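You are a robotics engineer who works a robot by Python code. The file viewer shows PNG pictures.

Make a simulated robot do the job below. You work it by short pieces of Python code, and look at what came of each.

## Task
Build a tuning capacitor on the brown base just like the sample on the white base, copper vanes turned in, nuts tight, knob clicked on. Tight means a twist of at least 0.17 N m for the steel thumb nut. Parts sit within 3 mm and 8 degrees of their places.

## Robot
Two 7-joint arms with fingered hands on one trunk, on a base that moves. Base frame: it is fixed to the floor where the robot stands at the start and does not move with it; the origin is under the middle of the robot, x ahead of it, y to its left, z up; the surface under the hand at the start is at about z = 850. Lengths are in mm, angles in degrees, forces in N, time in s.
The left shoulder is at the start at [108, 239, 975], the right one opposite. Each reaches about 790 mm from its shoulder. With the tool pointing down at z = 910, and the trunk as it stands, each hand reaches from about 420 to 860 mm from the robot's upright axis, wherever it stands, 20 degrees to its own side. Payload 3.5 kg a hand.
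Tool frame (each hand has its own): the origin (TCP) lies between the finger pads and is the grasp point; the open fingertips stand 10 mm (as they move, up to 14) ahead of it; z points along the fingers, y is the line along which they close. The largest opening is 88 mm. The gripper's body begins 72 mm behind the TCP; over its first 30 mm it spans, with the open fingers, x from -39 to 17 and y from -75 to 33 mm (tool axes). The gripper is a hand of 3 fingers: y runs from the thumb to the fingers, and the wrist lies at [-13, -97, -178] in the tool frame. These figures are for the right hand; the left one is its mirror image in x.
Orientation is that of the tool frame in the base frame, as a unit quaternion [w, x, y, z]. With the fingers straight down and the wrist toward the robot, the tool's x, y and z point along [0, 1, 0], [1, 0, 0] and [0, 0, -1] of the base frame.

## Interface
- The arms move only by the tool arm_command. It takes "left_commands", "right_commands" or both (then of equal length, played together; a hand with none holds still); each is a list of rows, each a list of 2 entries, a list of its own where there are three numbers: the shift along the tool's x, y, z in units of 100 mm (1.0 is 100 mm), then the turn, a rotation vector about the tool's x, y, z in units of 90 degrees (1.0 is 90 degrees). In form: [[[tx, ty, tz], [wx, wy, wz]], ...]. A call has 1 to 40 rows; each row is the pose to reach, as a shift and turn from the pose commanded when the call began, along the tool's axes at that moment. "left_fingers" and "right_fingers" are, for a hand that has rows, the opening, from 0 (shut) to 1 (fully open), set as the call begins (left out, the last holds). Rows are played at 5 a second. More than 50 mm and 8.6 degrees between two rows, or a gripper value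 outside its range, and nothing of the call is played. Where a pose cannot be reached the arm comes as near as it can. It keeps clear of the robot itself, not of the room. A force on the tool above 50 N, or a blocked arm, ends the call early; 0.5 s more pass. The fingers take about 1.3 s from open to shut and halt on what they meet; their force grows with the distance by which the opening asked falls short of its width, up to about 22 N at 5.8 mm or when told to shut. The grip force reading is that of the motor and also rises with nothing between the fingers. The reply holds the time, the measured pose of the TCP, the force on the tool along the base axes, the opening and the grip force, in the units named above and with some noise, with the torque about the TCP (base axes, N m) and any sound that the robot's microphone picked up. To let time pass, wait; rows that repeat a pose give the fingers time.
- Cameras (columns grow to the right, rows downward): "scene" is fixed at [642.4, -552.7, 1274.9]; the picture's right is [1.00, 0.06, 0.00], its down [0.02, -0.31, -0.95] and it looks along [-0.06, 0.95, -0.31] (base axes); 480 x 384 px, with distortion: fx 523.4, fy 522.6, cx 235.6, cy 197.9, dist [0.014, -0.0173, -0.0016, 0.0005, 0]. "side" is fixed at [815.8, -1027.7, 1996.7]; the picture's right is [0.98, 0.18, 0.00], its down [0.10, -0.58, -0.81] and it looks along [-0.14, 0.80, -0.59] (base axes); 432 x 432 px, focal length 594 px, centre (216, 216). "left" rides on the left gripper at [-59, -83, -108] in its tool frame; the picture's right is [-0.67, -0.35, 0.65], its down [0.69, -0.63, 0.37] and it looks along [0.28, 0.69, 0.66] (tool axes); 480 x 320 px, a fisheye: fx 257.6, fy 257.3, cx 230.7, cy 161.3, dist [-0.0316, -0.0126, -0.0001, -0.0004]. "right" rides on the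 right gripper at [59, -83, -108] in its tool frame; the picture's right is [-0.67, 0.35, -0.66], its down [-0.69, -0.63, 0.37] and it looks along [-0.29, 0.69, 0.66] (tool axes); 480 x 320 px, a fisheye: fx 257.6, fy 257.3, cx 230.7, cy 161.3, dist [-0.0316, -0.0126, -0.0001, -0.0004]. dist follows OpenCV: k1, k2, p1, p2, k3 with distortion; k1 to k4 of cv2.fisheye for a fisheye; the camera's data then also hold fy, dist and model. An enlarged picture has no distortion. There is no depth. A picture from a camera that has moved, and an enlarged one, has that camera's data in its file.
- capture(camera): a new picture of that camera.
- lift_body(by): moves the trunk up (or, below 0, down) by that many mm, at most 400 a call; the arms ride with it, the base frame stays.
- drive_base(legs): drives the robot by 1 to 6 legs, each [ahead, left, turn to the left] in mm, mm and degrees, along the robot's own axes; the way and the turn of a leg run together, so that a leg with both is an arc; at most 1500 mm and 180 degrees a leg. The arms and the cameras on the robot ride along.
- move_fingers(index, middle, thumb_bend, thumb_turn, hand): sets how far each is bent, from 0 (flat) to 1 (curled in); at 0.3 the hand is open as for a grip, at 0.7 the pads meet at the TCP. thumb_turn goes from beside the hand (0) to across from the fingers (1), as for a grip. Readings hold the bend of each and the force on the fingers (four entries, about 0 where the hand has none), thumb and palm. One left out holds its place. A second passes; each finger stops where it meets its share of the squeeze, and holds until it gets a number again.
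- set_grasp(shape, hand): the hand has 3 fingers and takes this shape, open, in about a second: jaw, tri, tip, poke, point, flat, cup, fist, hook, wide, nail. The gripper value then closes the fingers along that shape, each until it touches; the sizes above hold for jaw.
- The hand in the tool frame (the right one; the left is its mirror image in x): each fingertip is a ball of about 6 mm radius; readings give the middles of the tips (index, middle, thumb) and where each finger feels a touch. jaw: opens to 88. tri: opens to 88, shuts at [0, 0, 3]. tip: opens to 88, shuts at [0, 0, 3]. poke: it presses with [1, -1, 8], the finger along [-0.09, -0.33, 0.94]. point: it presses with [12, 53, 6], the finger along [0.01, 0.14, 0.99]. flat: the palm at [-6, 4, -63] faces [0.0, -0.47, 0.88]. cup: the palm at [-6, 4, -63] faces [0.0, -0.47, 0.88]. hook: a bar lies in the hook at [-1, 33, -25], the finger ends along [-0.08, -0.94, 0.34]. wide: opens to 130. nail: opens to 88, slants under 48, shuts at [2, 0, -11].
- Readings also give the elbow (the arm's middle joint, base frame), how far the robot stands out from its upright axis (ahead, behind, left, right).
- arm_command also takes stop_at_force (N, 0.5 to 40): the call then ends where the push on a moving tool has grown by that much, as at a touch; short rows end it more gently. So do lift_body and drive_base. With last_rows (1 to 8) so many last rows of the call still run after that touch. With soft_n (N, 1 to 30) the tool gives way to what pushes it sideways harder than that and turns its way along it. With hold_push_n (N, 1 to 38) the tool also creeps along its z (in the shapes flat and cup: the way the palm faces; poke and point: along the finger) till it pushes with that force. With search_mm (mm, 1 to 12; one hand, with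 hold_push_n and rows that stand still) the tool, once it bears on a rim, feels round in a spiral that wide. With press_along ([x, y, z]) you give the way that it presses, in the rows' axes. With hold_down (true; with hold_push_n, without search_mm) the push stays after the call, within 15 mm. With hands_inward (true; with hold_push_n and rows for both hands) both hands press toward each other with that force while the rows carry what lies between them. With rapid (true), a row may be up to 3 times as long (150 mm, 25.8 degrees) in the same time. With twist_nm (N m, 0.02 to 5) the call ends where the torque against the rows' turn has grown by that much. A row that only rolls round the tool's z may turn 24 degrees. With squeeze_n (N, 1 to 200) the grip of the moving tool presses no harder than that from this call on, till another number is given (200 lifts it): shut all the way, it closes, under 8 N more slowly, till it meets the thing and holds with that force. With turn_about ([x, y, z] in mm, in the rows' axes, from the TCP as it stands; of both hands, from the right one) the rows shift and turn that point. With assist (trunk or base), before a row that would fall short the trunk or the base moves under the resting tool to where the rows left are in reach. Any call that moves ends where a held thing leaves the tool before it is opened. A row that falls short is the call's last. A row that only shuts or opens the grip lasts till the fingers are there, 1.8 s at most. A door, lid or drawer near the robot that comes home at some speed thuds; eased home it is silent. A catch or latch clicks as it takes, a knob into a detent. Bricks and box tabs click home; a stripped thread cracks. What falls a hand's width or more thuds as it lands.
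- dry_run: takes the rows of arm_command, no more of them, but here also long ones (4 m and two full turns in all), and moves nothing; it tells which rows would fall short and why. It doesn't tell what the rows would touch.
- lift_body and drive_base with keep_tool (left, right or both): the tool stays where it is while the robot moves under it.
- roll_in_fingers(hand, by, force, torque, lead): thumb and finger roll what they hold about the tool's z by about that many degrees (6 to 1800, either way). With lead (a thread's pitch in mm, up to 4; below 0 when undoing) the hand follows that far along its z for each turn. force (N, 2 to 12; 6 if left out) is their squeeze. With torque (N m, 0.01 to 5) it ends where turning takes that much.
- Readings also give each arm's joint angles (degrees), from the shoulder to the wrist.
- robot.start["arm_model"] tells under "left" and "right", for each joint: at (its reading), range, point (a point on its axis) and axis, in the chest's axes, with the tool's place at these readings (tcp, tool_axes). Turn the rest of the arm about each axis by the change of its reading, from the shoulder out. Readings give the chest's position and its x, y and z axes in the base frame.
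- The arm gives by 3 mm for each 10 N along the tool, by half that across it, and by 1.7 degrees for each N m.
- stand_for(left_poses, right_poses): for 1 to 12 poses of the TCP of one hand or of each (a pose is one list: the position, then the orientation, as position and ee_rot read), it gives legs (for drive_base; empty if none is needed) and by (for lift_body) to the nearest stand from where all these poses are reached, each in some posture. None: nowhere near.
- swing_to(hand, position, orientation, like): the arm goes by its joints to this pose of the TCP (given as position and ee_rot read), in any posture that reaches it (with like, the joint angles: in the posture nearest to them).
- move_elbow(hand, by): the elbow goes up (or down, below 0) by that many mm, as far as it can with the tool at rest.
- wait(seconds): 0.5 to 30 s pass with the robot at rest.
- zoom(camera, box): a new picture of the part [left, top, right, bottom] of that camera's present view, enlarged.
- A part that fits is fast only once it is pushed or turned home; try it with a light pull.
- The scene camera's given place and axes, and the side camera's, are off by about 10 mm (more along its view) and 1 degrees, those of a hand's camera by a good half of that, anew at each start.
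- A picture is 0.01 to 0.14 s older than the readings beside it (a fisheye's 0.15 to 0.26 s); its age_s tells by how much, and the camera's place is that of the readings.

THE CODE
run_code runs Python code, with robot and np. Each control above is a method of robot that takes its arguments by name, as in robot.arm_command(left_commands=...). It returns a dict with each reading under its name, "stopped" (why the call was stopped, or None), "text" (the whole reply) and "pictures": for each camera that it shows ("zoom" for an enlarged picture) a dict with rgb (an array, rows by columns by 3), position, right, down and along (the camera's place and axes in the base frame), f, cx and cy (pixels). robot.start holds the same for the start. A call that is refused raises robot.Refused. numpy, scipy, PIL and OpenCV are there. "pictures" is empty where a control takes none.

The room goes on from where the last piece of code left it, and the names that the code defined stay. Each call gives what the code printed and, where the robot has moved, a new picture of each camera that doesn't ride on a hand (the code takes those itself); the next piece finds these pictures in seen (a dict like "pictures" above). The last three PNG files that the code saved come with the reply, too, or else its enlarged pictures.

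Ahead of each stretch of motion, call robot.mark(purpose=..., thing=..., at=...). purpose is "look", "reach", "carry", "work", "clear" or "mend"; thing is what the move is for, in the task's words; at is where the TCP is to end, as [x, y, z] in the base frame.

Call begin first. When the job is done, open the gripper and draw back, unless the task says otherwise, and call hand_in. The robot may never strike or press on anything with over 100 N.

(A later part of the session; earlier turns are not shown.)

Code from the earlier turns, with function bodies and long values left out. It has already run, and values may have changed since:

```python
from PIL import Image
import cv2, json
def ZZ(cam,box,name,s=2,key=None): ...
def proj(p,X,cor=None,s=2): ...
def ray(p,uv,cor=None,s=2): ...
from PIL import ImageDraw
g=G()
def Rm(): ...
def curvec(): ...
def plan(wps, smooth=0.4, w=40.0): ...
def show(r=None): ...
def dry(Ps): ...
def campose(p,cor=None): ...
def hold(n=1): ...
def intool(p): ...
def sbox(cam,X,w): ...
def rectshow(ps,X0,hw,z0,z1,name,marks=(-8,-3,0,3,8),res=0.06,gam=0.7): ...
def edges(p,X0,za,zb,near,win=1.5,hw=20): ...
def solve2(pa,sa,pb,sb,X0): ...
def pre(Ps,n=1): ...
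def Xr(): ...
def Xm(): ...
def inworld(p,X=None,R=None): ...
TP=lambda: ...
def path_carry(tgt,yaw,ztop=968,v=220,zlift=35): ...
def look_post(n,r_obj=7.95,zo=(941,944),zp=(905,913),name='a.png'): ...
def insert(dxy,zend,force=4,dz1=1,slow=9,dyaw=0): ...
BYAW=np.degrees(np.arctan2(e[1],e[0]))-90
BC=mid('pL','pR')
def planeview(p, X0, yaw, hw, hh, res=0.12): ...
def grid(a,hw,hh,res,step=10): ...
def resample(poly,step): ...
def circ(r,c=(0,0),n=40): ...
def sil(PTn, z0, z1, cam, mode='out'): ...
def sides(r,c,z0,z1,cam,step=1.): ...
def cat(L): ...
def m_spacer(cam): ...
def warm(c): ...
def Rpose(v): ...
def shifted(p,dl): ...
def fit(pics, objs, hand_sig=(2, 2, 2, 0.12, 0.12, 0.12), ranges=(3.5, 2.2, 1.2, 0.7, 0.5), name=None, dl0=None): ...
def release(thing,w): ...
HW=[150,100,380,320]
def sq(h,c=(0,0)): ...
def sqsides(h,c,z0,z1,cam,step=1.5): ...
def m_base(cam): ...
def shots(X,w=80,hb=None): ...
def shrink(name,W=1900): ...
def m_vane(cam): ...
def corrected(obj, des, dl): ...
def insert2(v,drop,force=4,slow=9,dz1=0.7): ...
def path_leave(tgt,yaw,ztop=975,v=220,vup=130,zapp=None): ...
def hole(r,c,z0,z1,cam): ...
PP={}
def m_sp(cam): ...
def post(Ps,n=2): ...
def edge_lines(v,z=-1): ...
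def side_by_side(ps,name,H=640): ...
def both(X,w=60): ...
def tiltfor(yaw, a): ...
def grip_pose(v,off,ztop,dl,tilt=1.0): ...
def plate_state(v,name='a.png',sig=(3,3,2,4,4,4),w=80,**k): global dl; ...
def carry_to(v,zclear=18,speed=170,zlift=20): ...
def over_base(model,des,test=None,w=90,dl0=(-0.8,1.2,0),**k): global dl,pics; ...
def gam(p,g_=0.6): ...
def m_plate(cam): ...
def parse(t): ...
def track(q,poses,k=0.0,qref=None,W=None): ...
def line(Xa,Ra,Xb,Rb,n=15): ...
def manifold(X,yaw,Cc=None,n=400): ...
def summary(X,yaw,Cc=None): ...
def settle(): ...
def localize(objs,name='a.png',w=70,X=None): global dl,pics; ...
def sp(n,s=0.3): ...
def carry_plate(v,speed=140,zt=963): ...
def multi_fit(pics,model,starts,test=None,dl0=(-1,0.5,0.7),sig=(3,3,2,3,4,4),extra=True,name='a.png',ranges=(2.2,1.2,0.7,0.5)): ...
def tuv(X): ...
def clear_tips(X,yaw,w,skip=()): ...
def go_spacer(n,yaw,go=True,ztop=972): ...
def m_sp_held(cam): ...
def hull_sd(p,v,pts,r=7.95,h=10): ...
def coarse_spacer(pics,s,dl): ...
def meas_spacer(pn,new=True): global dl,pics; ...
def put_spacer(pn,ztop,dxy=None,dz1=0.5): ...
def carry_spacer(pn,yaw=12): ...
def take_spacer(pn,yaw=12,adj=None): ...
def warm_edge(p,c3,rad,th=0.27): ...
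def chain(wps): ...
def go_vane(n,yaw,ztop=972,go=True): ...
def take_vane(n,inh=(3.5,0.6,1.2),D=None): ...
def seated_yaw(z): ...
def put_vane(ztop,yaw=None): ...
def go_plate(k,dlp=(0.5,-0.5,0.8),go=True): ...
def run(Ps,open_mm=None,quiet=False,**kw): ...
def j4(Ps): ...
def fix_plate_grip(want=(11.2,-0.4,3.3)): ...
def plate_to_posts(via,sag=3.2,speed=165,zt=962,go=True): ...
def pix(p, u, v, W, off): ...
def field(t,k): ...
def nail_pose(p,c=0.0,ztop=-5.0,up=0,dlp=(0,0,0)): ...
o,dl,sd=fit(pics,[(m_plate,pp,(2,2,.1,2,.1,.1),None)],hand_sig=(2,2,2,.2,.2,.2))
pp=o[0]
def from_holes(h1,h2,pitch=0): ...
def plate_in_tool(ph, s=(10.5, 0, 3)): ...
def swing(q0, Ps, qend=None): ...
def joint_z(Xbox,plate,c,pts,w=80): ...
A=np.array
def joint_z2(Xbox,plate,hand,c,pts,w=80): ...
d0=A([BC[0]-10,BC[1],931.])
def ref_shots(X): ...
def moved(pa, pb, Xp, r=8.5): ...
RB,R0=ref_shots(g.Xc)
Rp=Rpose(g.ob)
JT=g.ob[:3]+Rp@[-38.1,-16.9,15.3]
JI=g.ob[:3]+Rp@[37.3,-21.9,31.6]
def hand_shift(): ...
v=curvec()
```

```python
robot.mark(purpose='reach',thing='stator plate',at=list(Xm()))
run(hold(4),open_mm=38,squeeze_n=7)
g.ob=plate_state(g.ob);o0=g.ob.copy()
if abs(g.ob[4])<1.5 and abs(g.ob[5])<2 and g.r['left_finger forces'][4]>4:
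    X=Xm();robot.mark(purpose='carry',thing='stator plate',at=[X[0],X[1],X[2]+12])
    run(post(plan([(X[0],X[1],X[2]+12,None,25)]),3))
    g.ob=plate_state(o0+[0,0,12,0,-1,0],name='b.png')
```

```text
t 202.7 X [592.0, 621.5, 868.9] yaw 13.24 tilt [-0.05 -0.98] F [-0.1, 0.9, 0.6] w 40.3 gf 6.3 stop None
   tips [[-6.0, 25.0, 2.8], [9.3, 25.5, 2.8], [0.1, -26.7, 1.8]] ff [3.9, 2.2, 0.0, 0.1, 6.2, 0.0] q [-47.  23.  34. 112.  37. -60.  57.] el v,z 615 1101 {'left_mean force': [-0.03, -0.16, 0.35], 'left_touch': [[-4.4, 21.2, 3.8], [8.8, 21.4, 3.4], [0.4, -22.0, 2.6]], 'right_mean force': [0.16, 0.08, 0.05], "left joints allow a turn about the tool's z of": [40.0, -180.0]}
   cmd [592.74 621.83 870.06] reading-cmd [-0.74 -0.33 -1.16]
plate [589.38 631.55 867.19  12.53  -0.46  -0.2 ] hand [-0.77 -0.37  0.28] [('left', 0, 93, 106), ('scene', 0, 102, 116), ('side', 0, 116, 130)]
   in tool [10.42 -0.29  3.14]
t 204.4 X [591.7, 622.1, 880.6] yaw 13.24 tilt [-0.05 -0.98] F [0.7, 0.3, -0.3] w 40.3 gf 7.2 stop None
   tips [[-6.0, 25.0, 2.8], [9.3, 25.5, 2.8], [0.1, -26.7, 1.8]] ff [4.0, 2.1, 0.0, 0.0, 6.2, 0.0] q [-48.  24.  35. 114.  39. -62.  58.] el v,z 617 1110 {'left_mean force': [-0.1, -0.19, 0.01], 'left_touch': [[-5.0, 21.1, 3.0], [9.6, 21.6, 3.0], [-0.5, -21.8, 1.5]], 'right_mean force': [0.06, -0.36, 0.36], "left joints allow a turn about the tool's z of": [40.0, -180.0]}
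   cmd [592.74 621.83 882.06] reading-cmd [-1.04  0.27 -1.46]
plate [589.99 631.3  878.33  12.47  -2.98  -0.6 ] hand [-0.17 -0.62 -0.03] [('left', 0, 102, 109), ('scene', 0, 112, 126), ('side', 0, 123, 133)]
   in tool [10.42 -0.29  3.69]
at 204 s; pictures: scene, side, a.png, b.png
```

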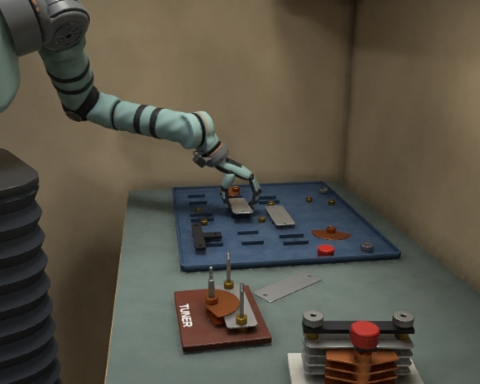

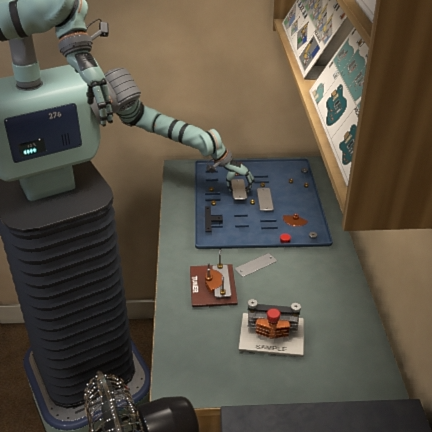

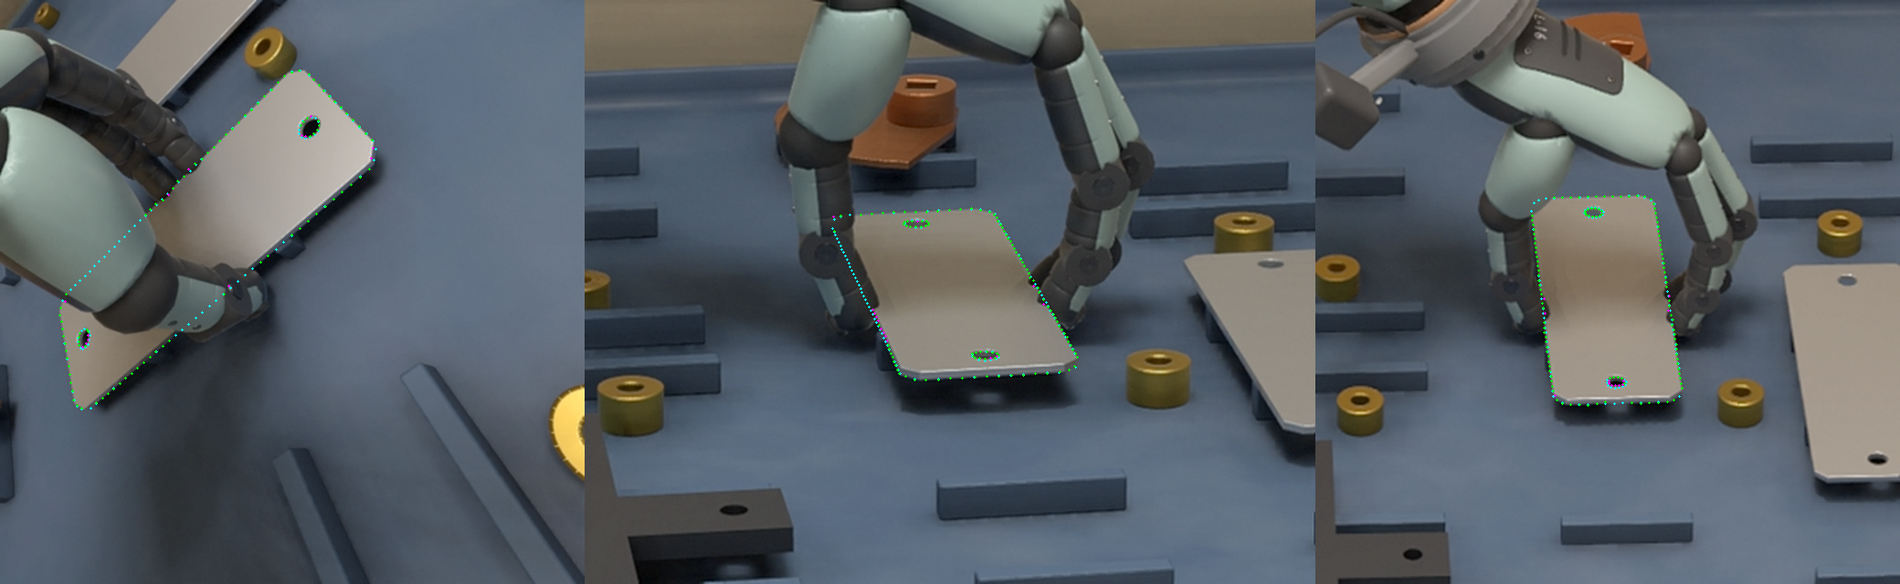

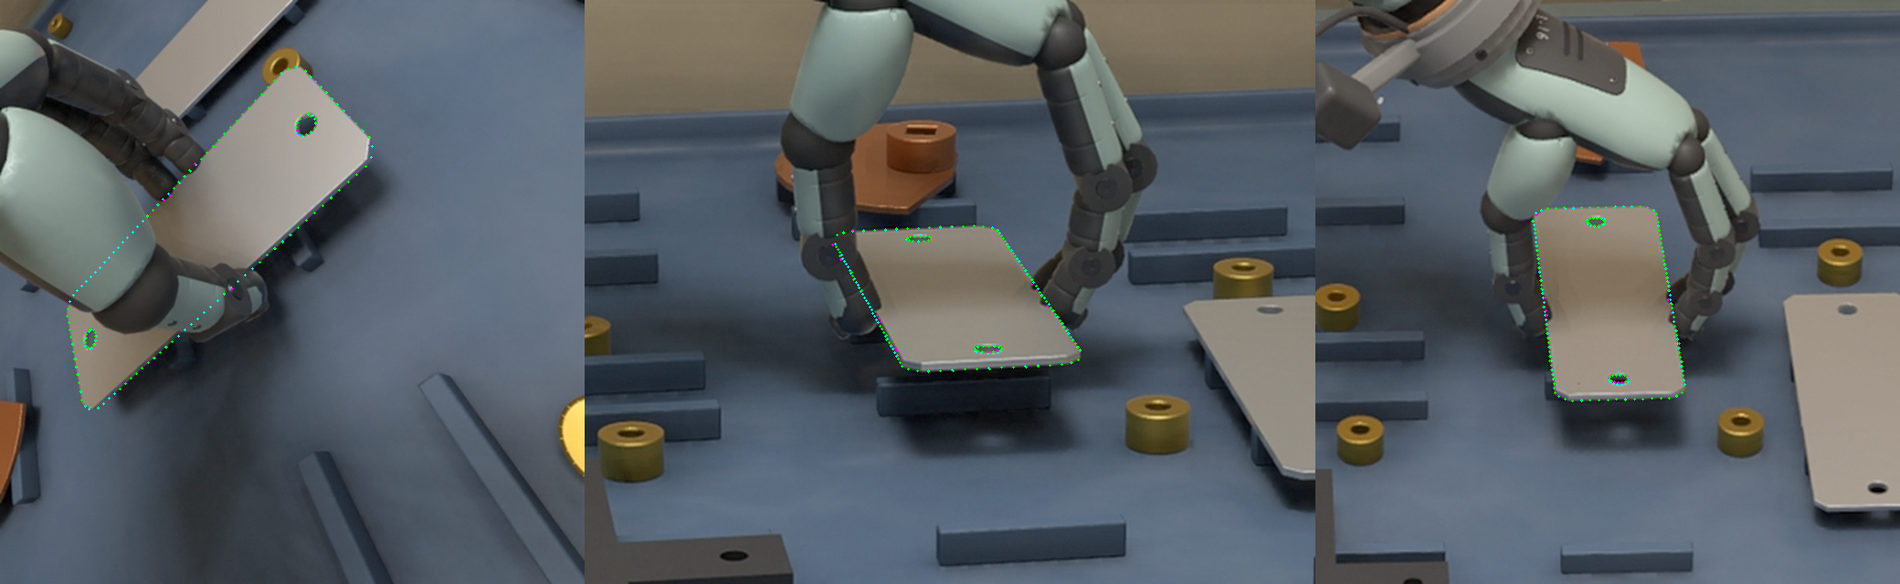

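```python
o1=g.ob.copy()
g.r=robot.wait(seconds=1.5);show()
g.ob=plate_state(o1,name='b.png');print(g.ob-o1)
```

```text
t 205.9 X [591.7, 622.1, 880.6] yaw 13.24 tilt [-0.05 -0.98] F [-1.5, -0.8, -0.1] w 40.4 gf 7.0 stop None
   tips [[-6.0, 25.0, 2.8], [9.3, 25.5, 2.8], [-1.4, -26.9, 2.6]] ff [4.3, 2.1, 0.0, 0.0, 6.4, 0.0] q [-48.  24.  35. 114.  39. -62.  58.] el v,z 617 1110 {'left_mean force': [0.18, 0.11, -0.3], 'left_touch': [[-5.2, 22.5, 3.6], [9.2, 21.2, 3.2], [-0.6, -22.9, 1.4]], 'right_mean force': [-0.12, -0.03, -0.11]}
plate [589.86 631.02 877.97  13.47  -3.04  -1.09] hand [-0.24 -0.46 -0.15] [('left', 0, 105, 112), ('scene', 0, 105, 113), ('side', 0, 124, 133)]
   in tool [10.   -0.45  3.94]
[-0.12 -0.28 -0.36  1.   -0.06 -0.49]
at 206 s; pictures: scene, side, b.png
```

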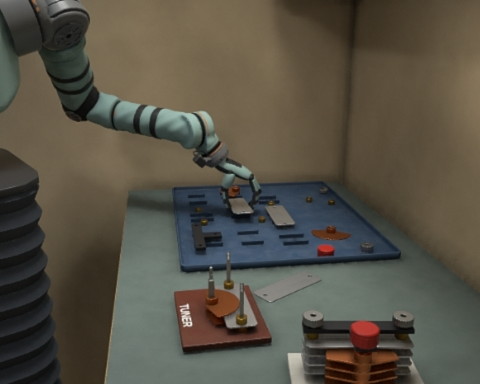

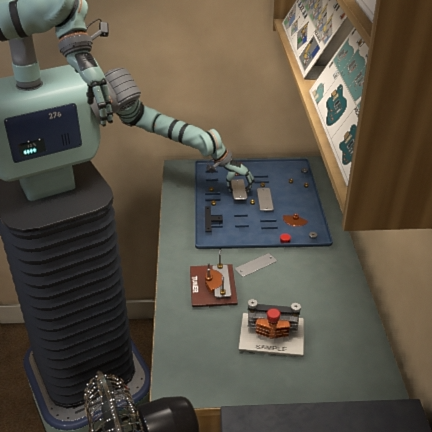

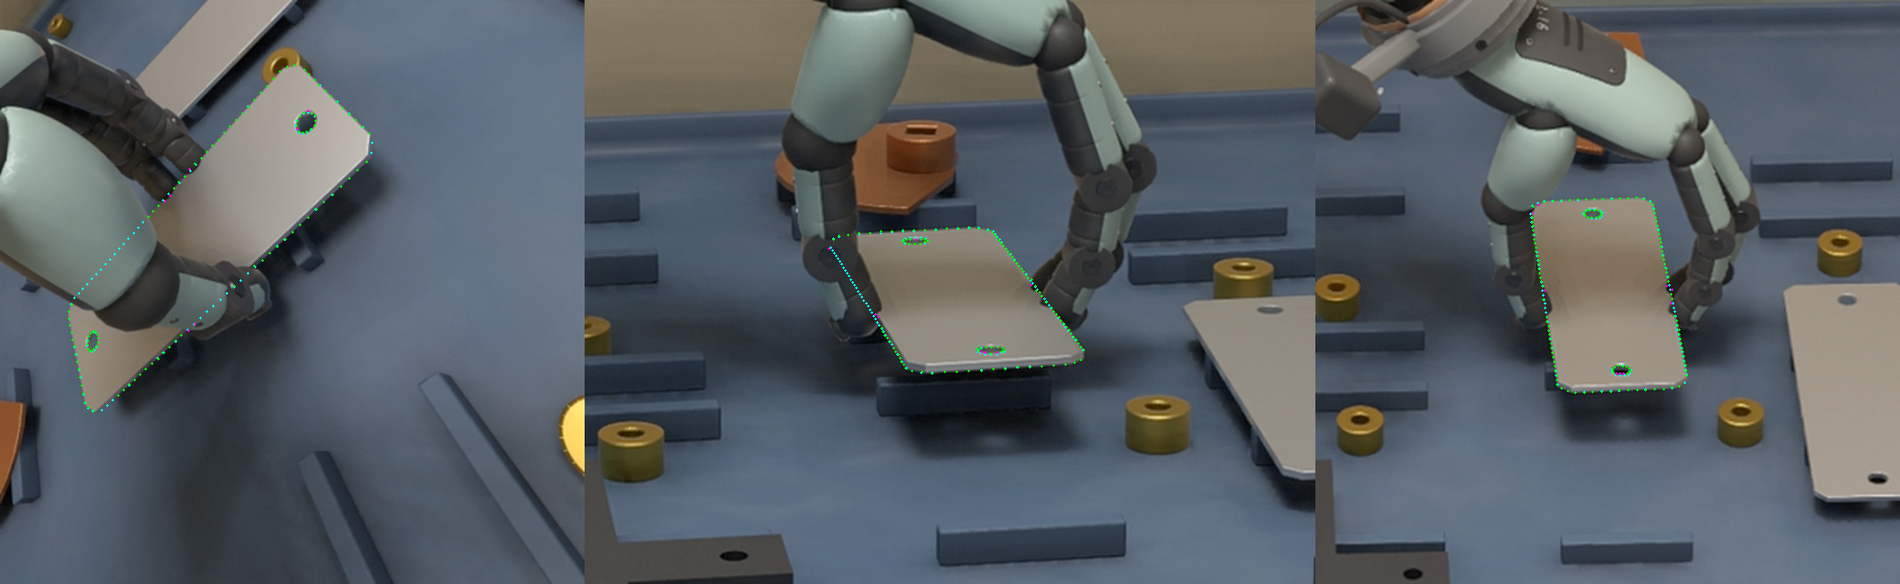

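```python
def plate_over(sag=1.2,speed=125):
    g.des=np.array([BC[0],BC[1],943.3,BYAW,0,0])
    pred=g.ob.copy();e=np.array([np.cos(np.radians(pred[3])),np.sin(np.radians(pred[3]))]);pred[4:6]+=-sag*e+0.7*np.array([-e[1],e[0]])
    v=corrected(pred,g.des,dl);v[:3]+=dl[:3]-np.array([-1.2,0.7,0.6]);print(v)
    Ps=carry_plate(v,speed);t=dry(Ps);J=j4(Ps);print(len(Ps),t.split('\n')[0],J.max())
    if not t.startswith('every row') or J.max()>140: print(t,J);return
    robot.mark(purpose='carry',thing='stator plate',at=list(v[:3]))
    r=run(Ps)
    if r['stopped']: return
    g.ob=over_base(m_plate,g.des,dl0=g.hb);print('in tool',(g.ob[:3]-g.Xc-dl[:3])@g.Rc,'des-ob',g.des-g.ob)
plate_over()
```

```text
[611.24 165.07 945.86  13.59   4.6   -0.24]
27 every row is in reach 130.0
t 208.6 X [601.0, 425.2, 918.6] yaw 13.46 tilt [ 2.3  -0.79] F [1.0, 0.5, -1.2] w 36.7 gf 0.0 stop stopped in row 12 (left hand): the held thing left the tool; the commanded pose is now the measured one
   tips [[-5.3, 23.9, 2.5], [8.7, 24.6, 2.6], [-0.1, -25.2, 2.3]] ff [0.0, 0.0, 0.0, 0.0, 0.1, 0.0] q [ -21.   14.   22.  129.   26. -105.   78.] el v,z 492 1014 {"left joints allow a turn about the tool's z of": [320.0, -160.0], 'stopped in row 12 (left hand)': 'the held thing left the tool; the commanded pose is now the measured one'}
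   cmd [601.  425.2 918.6] reading-cmd [-10.24 260.13 -27.26]
at 209 s; pictures: scene, side
```

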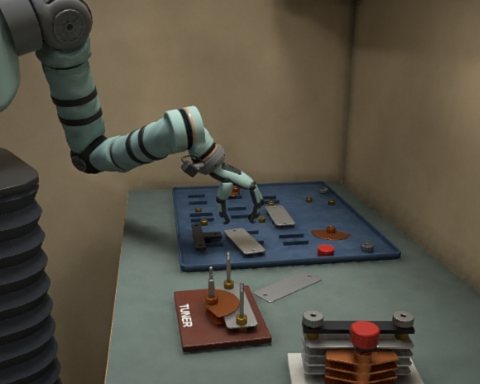

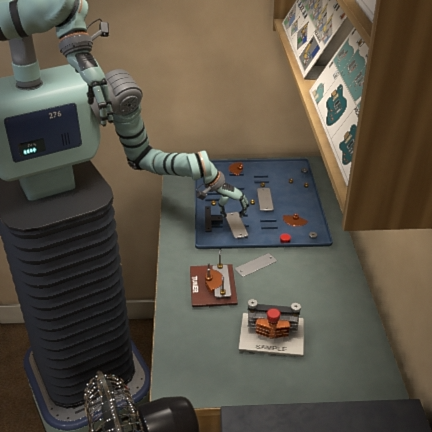

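```python
g.Xc=Xr();g.Rc=Rm()
X0=np.array([598,440,864.])
pics=[inworld(ZZ('left',[120,60,420,320],None)),ZZ('scene',sbox('scene',X0,110),None),ZZ('side',sbox('side',X0,80),None)]
side_by_side(pics,'a.png');shrink('a.png')
```

```text
at 209 s; pictures: a.png
```

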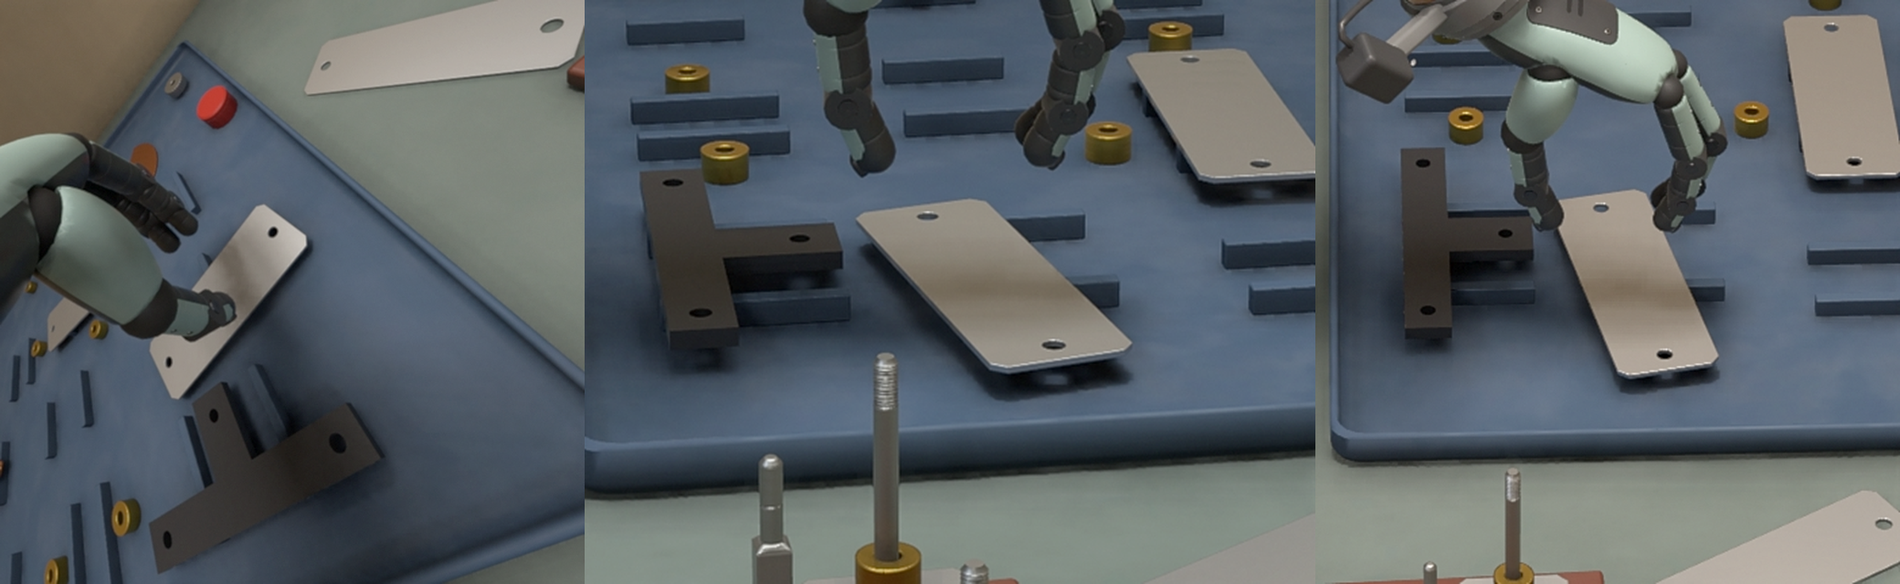

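```python
def from_two(ps,pd,pairs):
    hs=[]
    for (a,b) in pairs:
        A_=[];B_=[]
        for p,uv,off in ((ps,a,585),(pd,b,1315)):
            o,d=ray(p,pix(p,*uv,0,off),s=1);M=np.eye(3)-np.outer(d,d)/(d@d);A_.append(M);B_.append(M@o)
        hs.append(np.linalg.solve(sum(A_),sum(B_)))
    return hs
hs=from_two(pics[1],pics[2],(((927,215),(1601,207)),((1054,344),(1665,354))));print(hs)
c=(hs[0]+hs[1])/2;d=hs[0]-hs[1];yw=np.degrees(np.arctan2(d[1],d[0]))-90
o,_,sd=fit(pics[1:],[(m_plate,[*c,yw,0,0],(3,3,3,3,5,5),None)],name='a.png');shrink('a.png');print(o[0],sd[6:],g.fitinfo,tuv(o[0]))
PP[4]=o[0]
for x,y in ((-22,64),(-22,-64),(22,64),(22,-64),(-22,0),(22,0)):
    w=o[0][:3]+Rpose(o[0])@[x,y,-2];print(x,y,tuv(w),w[2])
```

```text
[array([587.45, 497.18, 866.89]), array([630.22, 398.14, 866.73])]
[608.76 447.87 866.28  23.35   0.33  -0.43] [0.08 0.36 0.18 0.09 0.1  0.19] [('scene', 0, 137, 140), ('side', 0, 121, 135)] [  -6.24 -194.98]
-22 64 [ -40.59 -136.67] 864.2341518352915
-22 -64 [ -14.96 -262.08] 863.9255811361568
22 64 [   2.51 -127.86] 864.6365096200414
22 -64 [  28.15 -253.27] 864.3279389209066
-22 0 [ -27.78 -199.37] 864.0798664857241
22 0 [  15.33 -190.56] 864.482224270474
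at 209 s; pictures: a.png
```

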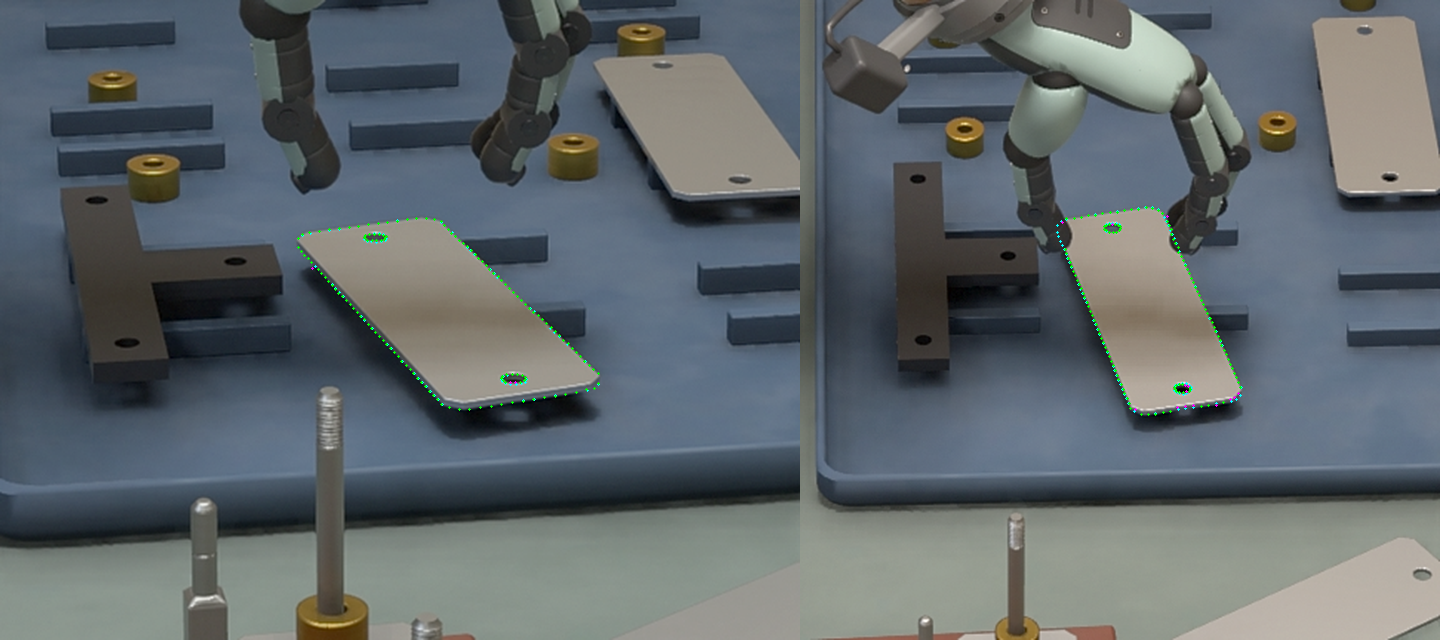

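```python
pp=PP[4].copy();pp[2]=866.8;pp[4:6]=0
hs=from_two(pics[1],pics[2],(((850,297),(1534,290)),));print('bridge rib end',tuv(hs[0]),hs[0][2])
v=grip_pose(pp,(-11.3,-0.6),1.5,np.array([-0.3,0,0.3]),1.0);v[2]+=13
Ps=post(plan([(v[0],v[1],v[2]+8,v[3],70,v[4:6]),(*v[:4],40)],w=20),2);print(dry(Ps),j4(Ps))
robot.mark(purpose='mend',thing='stator plate',at=list(v[:3]))
run(Ps,open_mm=50)
g.ob=plate_state(pp,sig=(1,1,.2,.5,.3,.3))
```

```text
bridge rib end [ -48.62 -197.92] 863.8815301633898
every row is in reach
left fingertips at the last pose, as now bent (base frame): [[629.0, 464.0, 879.0], [624.0, 477.0, 879.0], [582.0, 449.0, 879.0]] [128. 127. 126. 125. 123. 122. 122. 122. 122.]
t 210.5 X [605.2, 458.4, 880.5] yaw 23.16 tilt [ 0.48 -1.14] F [0.3, -0.5, 0.4] w 48.5 gf 0.0 stop None
   tips [[-5.2, 30.8, 3.1], [9.0, 30.7, 3.5], [-0.7, -31.7, 1.7]] ff [0.0, 0.1, 0.0, 0.0, 0.1, 0.1] q [-23.  12.  24. 122.  20. -96.  82.] el v,z 496 1015 {'left_mean force': [-0.21, -0.33, 0.05], 'right_mean force': [0.18, 0.0, 0.31], "left joints allow a turn about the tool's z of": [80.0, -160.0]}
   cmd [605.14 458.48 881.  ] reading-cmd [ 0.06 -0.08 -0.5 ]
plate [608.82 447.33 866.57  23.33   0.21  -0.12] hand [-2.75 -0.16  4.73] [('left', 0, 98, 101), ('scene', 0, 120, 127), ('side', 0, 118, 124)]
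   in tool [-12.64   1.22  19.18]
at 211 s; pictures: scene, side, a.png
```

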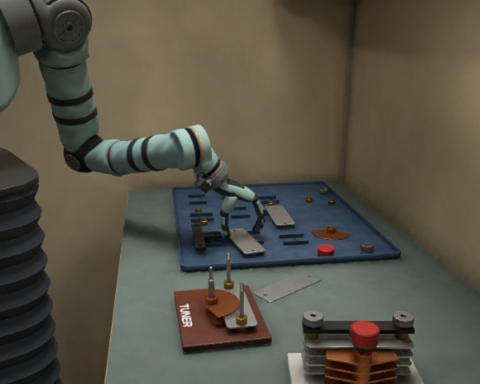

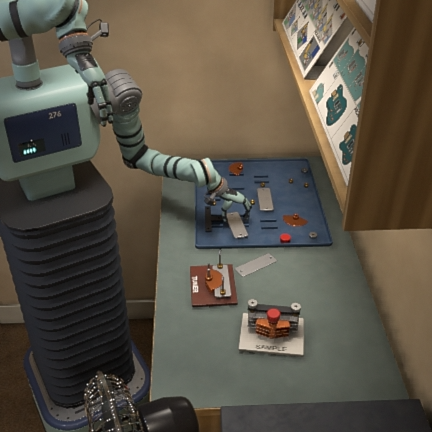

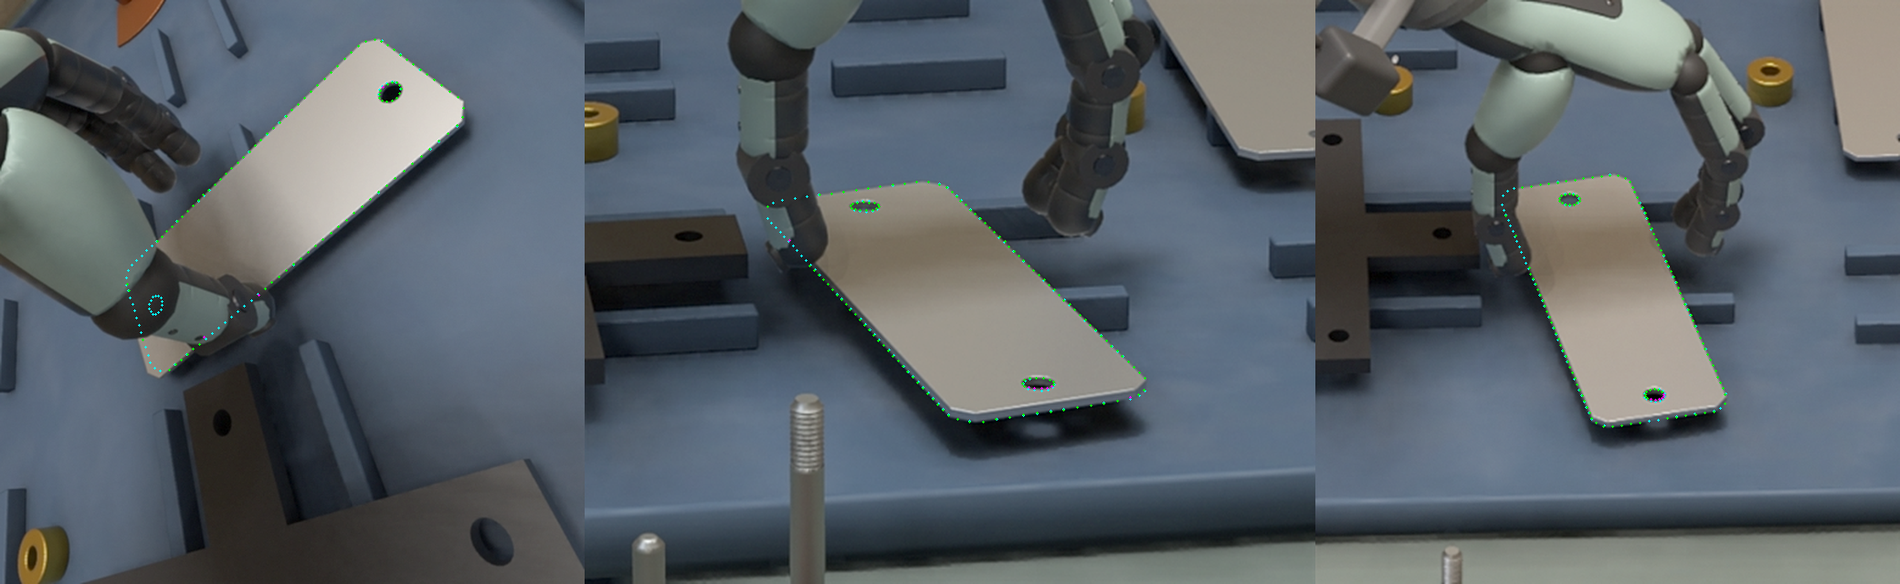

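```python
pl=g.ob.copy();pl[2]=866.75;pl[4:6]=0
print(joint_z(pp[:3],pl,-11.5,[(777,178),(1113,75),(1104,165)]))
ph=intool(ZZ('left',HW,None));plate_in_tool(ph,(-11.3,-0.6,14.5));
```

```text
[(np.float64(-37.9), np.float64(29.55)), (np.float64(38.2), np.float64(45.56)), (np.float64(36.6), np.float64(24.52))]
in tool [-12.43   0.07  17.41] [90.43  1.93 -0.65] [0.15 0.24 0.35 0.29 0.33 0.42] [('left', 0, 98, 105)]
at 211 s; pictures: a.png
```

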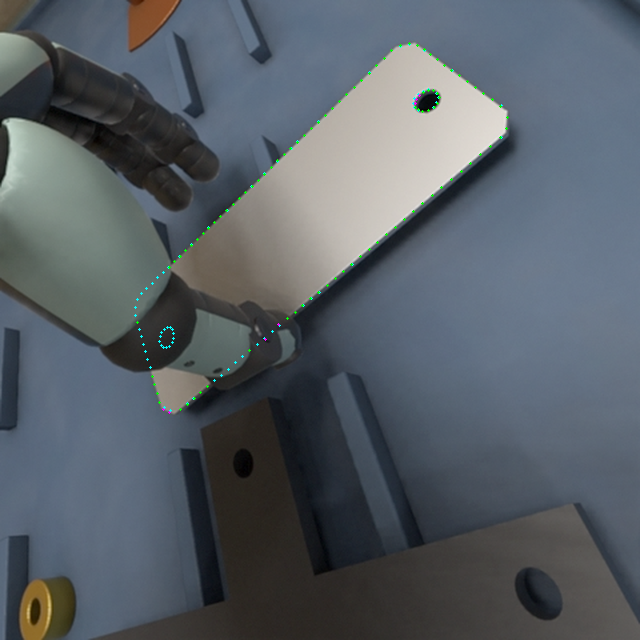

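```python
v=curvec();v[2]-=14.5;v[:3]-=Rpose(pl)[:,1]*0.5
robot.mark(purpose='mend',thing='stator plate',at=list(v[:3]))
r=run(post(plan([(*v[:4],22)],smooth=0.2),1),stop_at_force=2.5)
pics=shots(pp[:3]);side_by_side(pics,'a.png');shrink('a.png')
ph=intool(ZZ('left',HW,None));F_=plate_in_tool(ph,(-11.8,-0.3,2));side_by_side(pics,'b.png');shrink('b.png')
```

```text
t 211.9 X [605.9, 458.8, 868.0] yaw 23.16 tilt [ 0.48 -1.14] F [0.1, -0.1, 0.0] w 48.5 gf 0.2 stop None
   tips [[-5.2, 30.8, 3.1], [9.0, 30.7, 3.5], [-0.7, -31.7, 1.7]] ff [0.1, 0.0, 0.1, 0.1, 0.0, 0.1] q [-24.  12.  23. 120.  18. -93.  82.] el v,z 502 1017 {"left joints allow a turn about the tool's z of": [80.0, -160.0]}
   cmd [605.33 458.02 866.5 ] reading-cmd [0.57 0.78 1.5 ]
in tool [-12.44   0.56   3.61] [90.44  2.12 -0.55] [0.15 0.25 0.31 0.32 0.32 0.42] [('left', 0, 91, 103)]
at 212 s; pictures: scene, side, a.png, b.png
```

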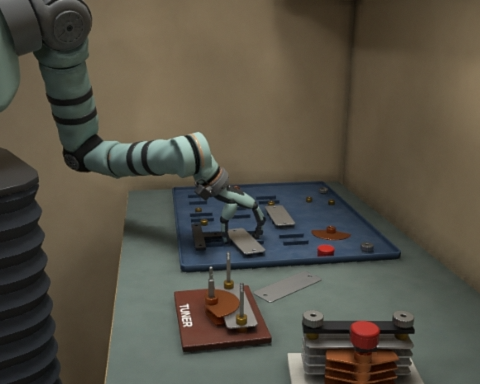

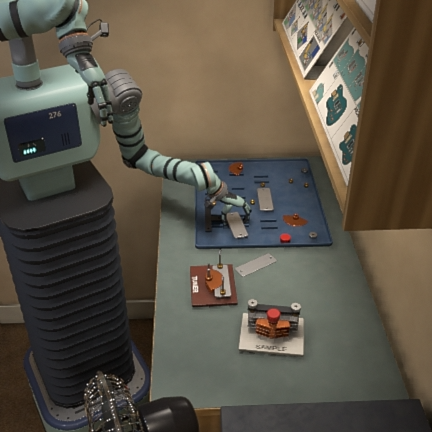

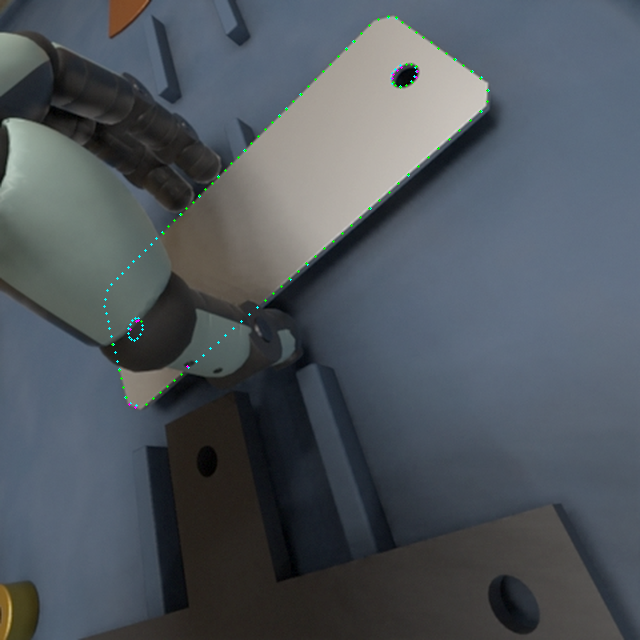

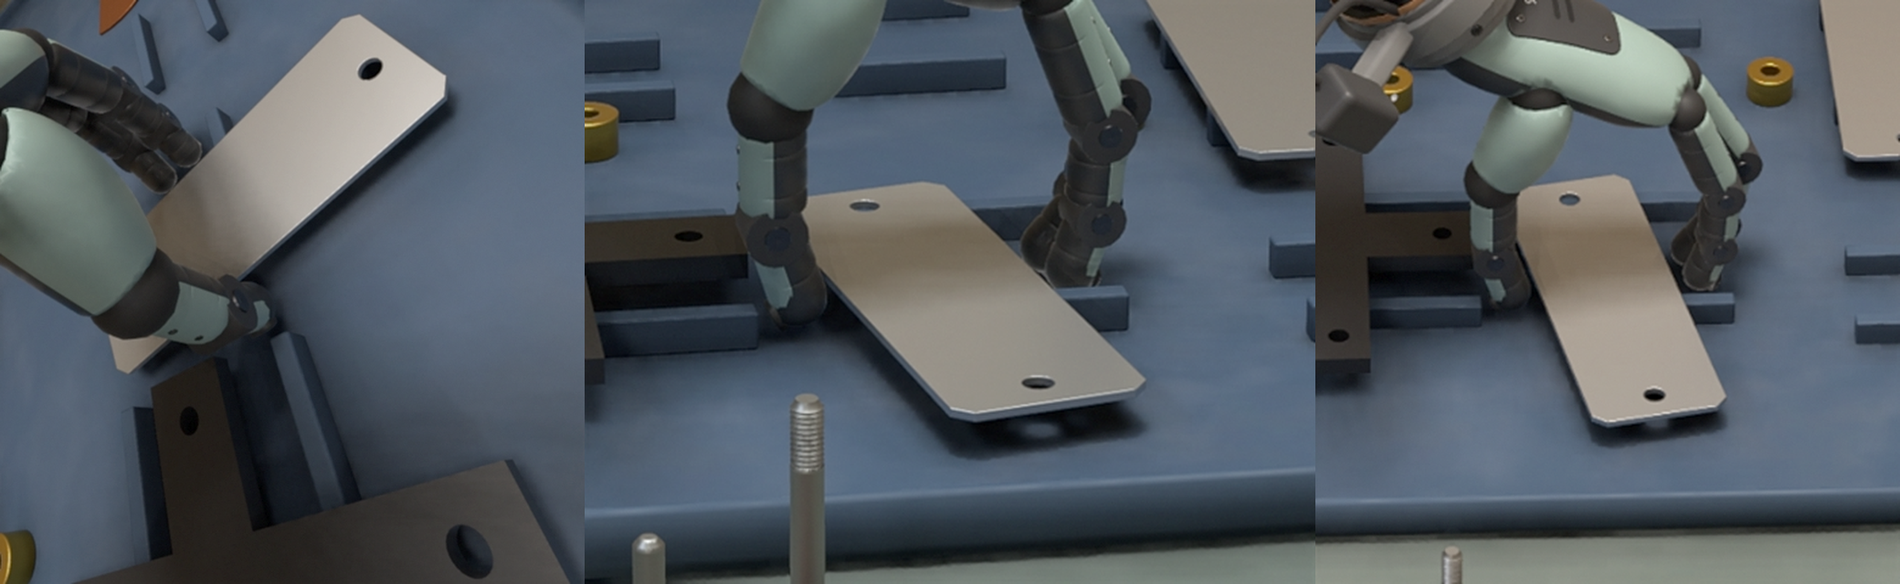

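```python
print(joint_z(pp[:3],pl,-12,[(776,238),(1111,136),(1102,225)]))
ZZ('scene',sbox('scene',g.Xc+[0,0,8],56),'b.png',s=3);
```

```text
[(np.float64(-38.1), np.float64(15.47)), (np.float64(38.2), np.float64(31.14)), (np.float64(36.6), np.float64(10.15))]
at 212 s; pictures: b.png
```

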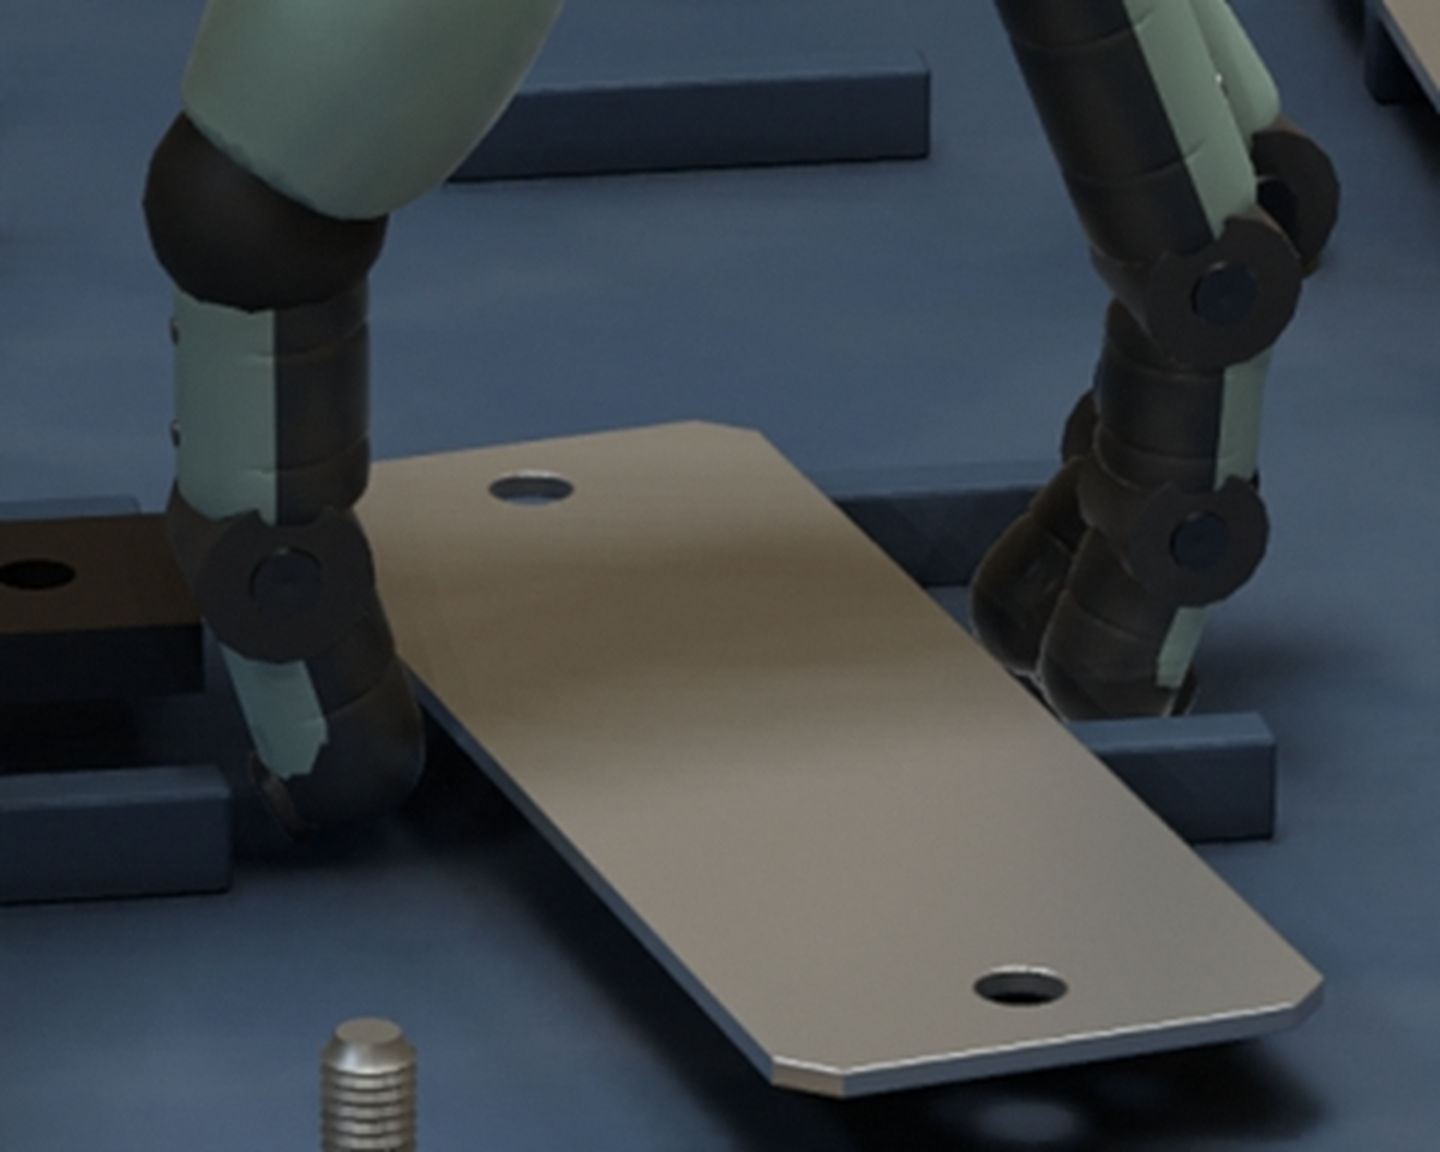

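```python
def pts_z(Xbox,plate,c,pts,w=56,S=3):
    p=ZZ('scene',sbox('scene',np.array(Xbox),w),None);R=Rpose(plate);out=[]
    for (u,vv,xo) in pts:
        o,d=ray(p,np.array([u/S,vv/S]),s=1);o=(o-plate[:3])@R;d=d@R;t=(xo-c-o[1])/d[1];q=o+t*d;out.append((float(round(q[0],1)),float(round(q[2],2))))
    return out
print(pts_z(g.Xc+[0,0,8],pl,-12,[(286,582,-7),(1225,293,-12),(1201,541,-11.5),(347,750,-0.4),(1043,603,9),(1112,665,-5)]))
print(pts_z(g.Xc+[0,0,8],pl,0,[(531,487,53.8),(1020,986,-53.8)]))
p0=A([590.08,631.62,866.8,13.16,0,0])
print(pts_z([592.63,622.31,876.76],p0,9.86,[(314,589,-7),(1159,394,-12),(1143,611,-11.5),(375,746,-0.4),(1048,668,9),(1081,728,-5)]))
print(pts_z([592.63,622.31,876.76],p0,0,[(602,483,53.8),(809,867,-53.8)]))
p=ZZ('scene',sbox('scene',g.Xc+[0,0,8],56),None);im=gam(p['rgb'],0.55) if False else (255*(p['rgb']/255.)**0.55).astype(np.uint8)
im=Image.fromarray(im).resize((1440,1152),Image.LANCZOS);d=ImageDraw.Draw(im);R=Rpose(pl)
for y,x in ((-31.3,-0.4),(31,9),(31,-5)):
    for z,col in ((-1,(255,0,0)),(-3.5,(0,255,0))):
        W=pl[:3]+R@[y,x+12,z];u,v_=proj(p,W,s=3);r=6.1*3*p['f']/((W-campose(p)[0])@campose(p)[1][:,2]);d.ellipse([u-r,v_-r,u+r,v_+r],outline=col)
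im.crop((100,400,1340,950)).save('a.png')
```

```text
[(-37.6, 15.17), (38.2, 31.02), (36.7, 10.25), (-30.5, -2.35), (31.7, -2.05), (32.0, -2.07)]
[(-0.0, 0.04), (-0.1, -0.05)]
[(-38.2, 15.39), (37.3, 31.11), (36.2, 10.59), (-31.7, -2.07), (31.8, -1.54), (32.0, -2.51)]
[(-0.1, 0.18), (-0.2, 0.03)]
at 212 s; pictures: a.png
```

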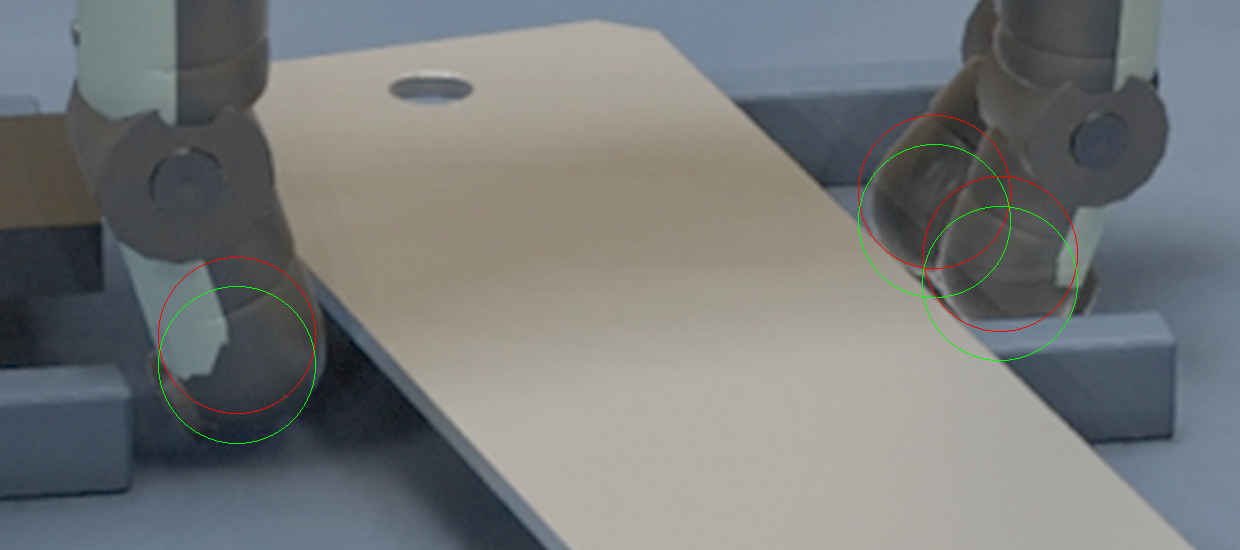

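```python
RB,R0=ref_shots(g.Xc);Rp=Rpose(pl)
JT=pl[:3]+Rp@[-37.6,5,15.2];JI=pl[:3]+Rp@[38.2,0,31.0]
v=curvec();v[2]-=0.9;v[:3]-=Rp[:,1]*0.6
robot.mark(purpose='mend',thing='stator plate',at=list(v[:3]))
run(np.repeat([v],2,0));a,b=hand_shift()
if -2.2<a[2]<-0.3:
    run(hold(4),open_mm=38,squeeze_n=7)
    dl=np.zeros(6);dl[:3]=[0,0.5,1.2]
    g.ob=plate_state(pl,hand_sig=(1,1,1,.2,.2,.2))
```

```text
t 212.4 X [605.8, 457.6, 865.5] yaw 23.16 tilt [ 0.45 -0.98] F [0.2, 0.1, 0.1] w 48.5 gf 0.1 stop None
   tips [[-5.2, 30.8, 3.1], [9.0, 30.7, 3.5], [-0.7, -31.7, 1.7]] ff [0.0, 0.1, 0.0, 0.1, 0.0, 0.1] q [-24.  12.  23. 120.  18. -93.  82.] el v,z 499 1017 {"left joints allow a turn about the tool's z of": [80.0, -160.0]}
   cmd [605.57 457.47 865.6 ] reading-cmd [ 0.23  0.13 -0.1 ]
thumb [-0.04 -0.74 -1.03] index [-0.18 -1.08 -0.86]
t 214.1 X [605.8, 457.6, 865.7] yaw 23.16 tilt [ 0.48 -1.14] F [-0.2, -0.5, -0.9] w 33.2 gf 1.4 stop None
   tips [[-5.2, 22.0, 2.5], [8.9, 21.8, 2.9], [-0.2, -20.8, 1.7]] ff [0.3, 0.1, 0.1, 0.0, 0.3, 0.0] q [-24.  12.  23. 120.  18. -93.  82.] el v,z 499 1017 {'left_mean force': [0.06, 0.22, 0.02], 'right_mean force': [0.03, -0.16, 0.03], "left joints allow a turn about the tool's z of": [80.0, -160.0]}
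   cmd [605.57 457.47 865.6 ] reading-cmd [0.23 0.13 0.1 ]
plate [609.59 443.93 868.28  24.04   2.92  -7.33] hand [ 0.91 -0.58 -1.1 ] [('left', 0, 16, 25), ('scene', 0, 23, 35), ('side', 0, 34, 53)]
   in tool [-13.14  -2.22  -3.82]
at 214 s; pictures: scene, side, a.png
```

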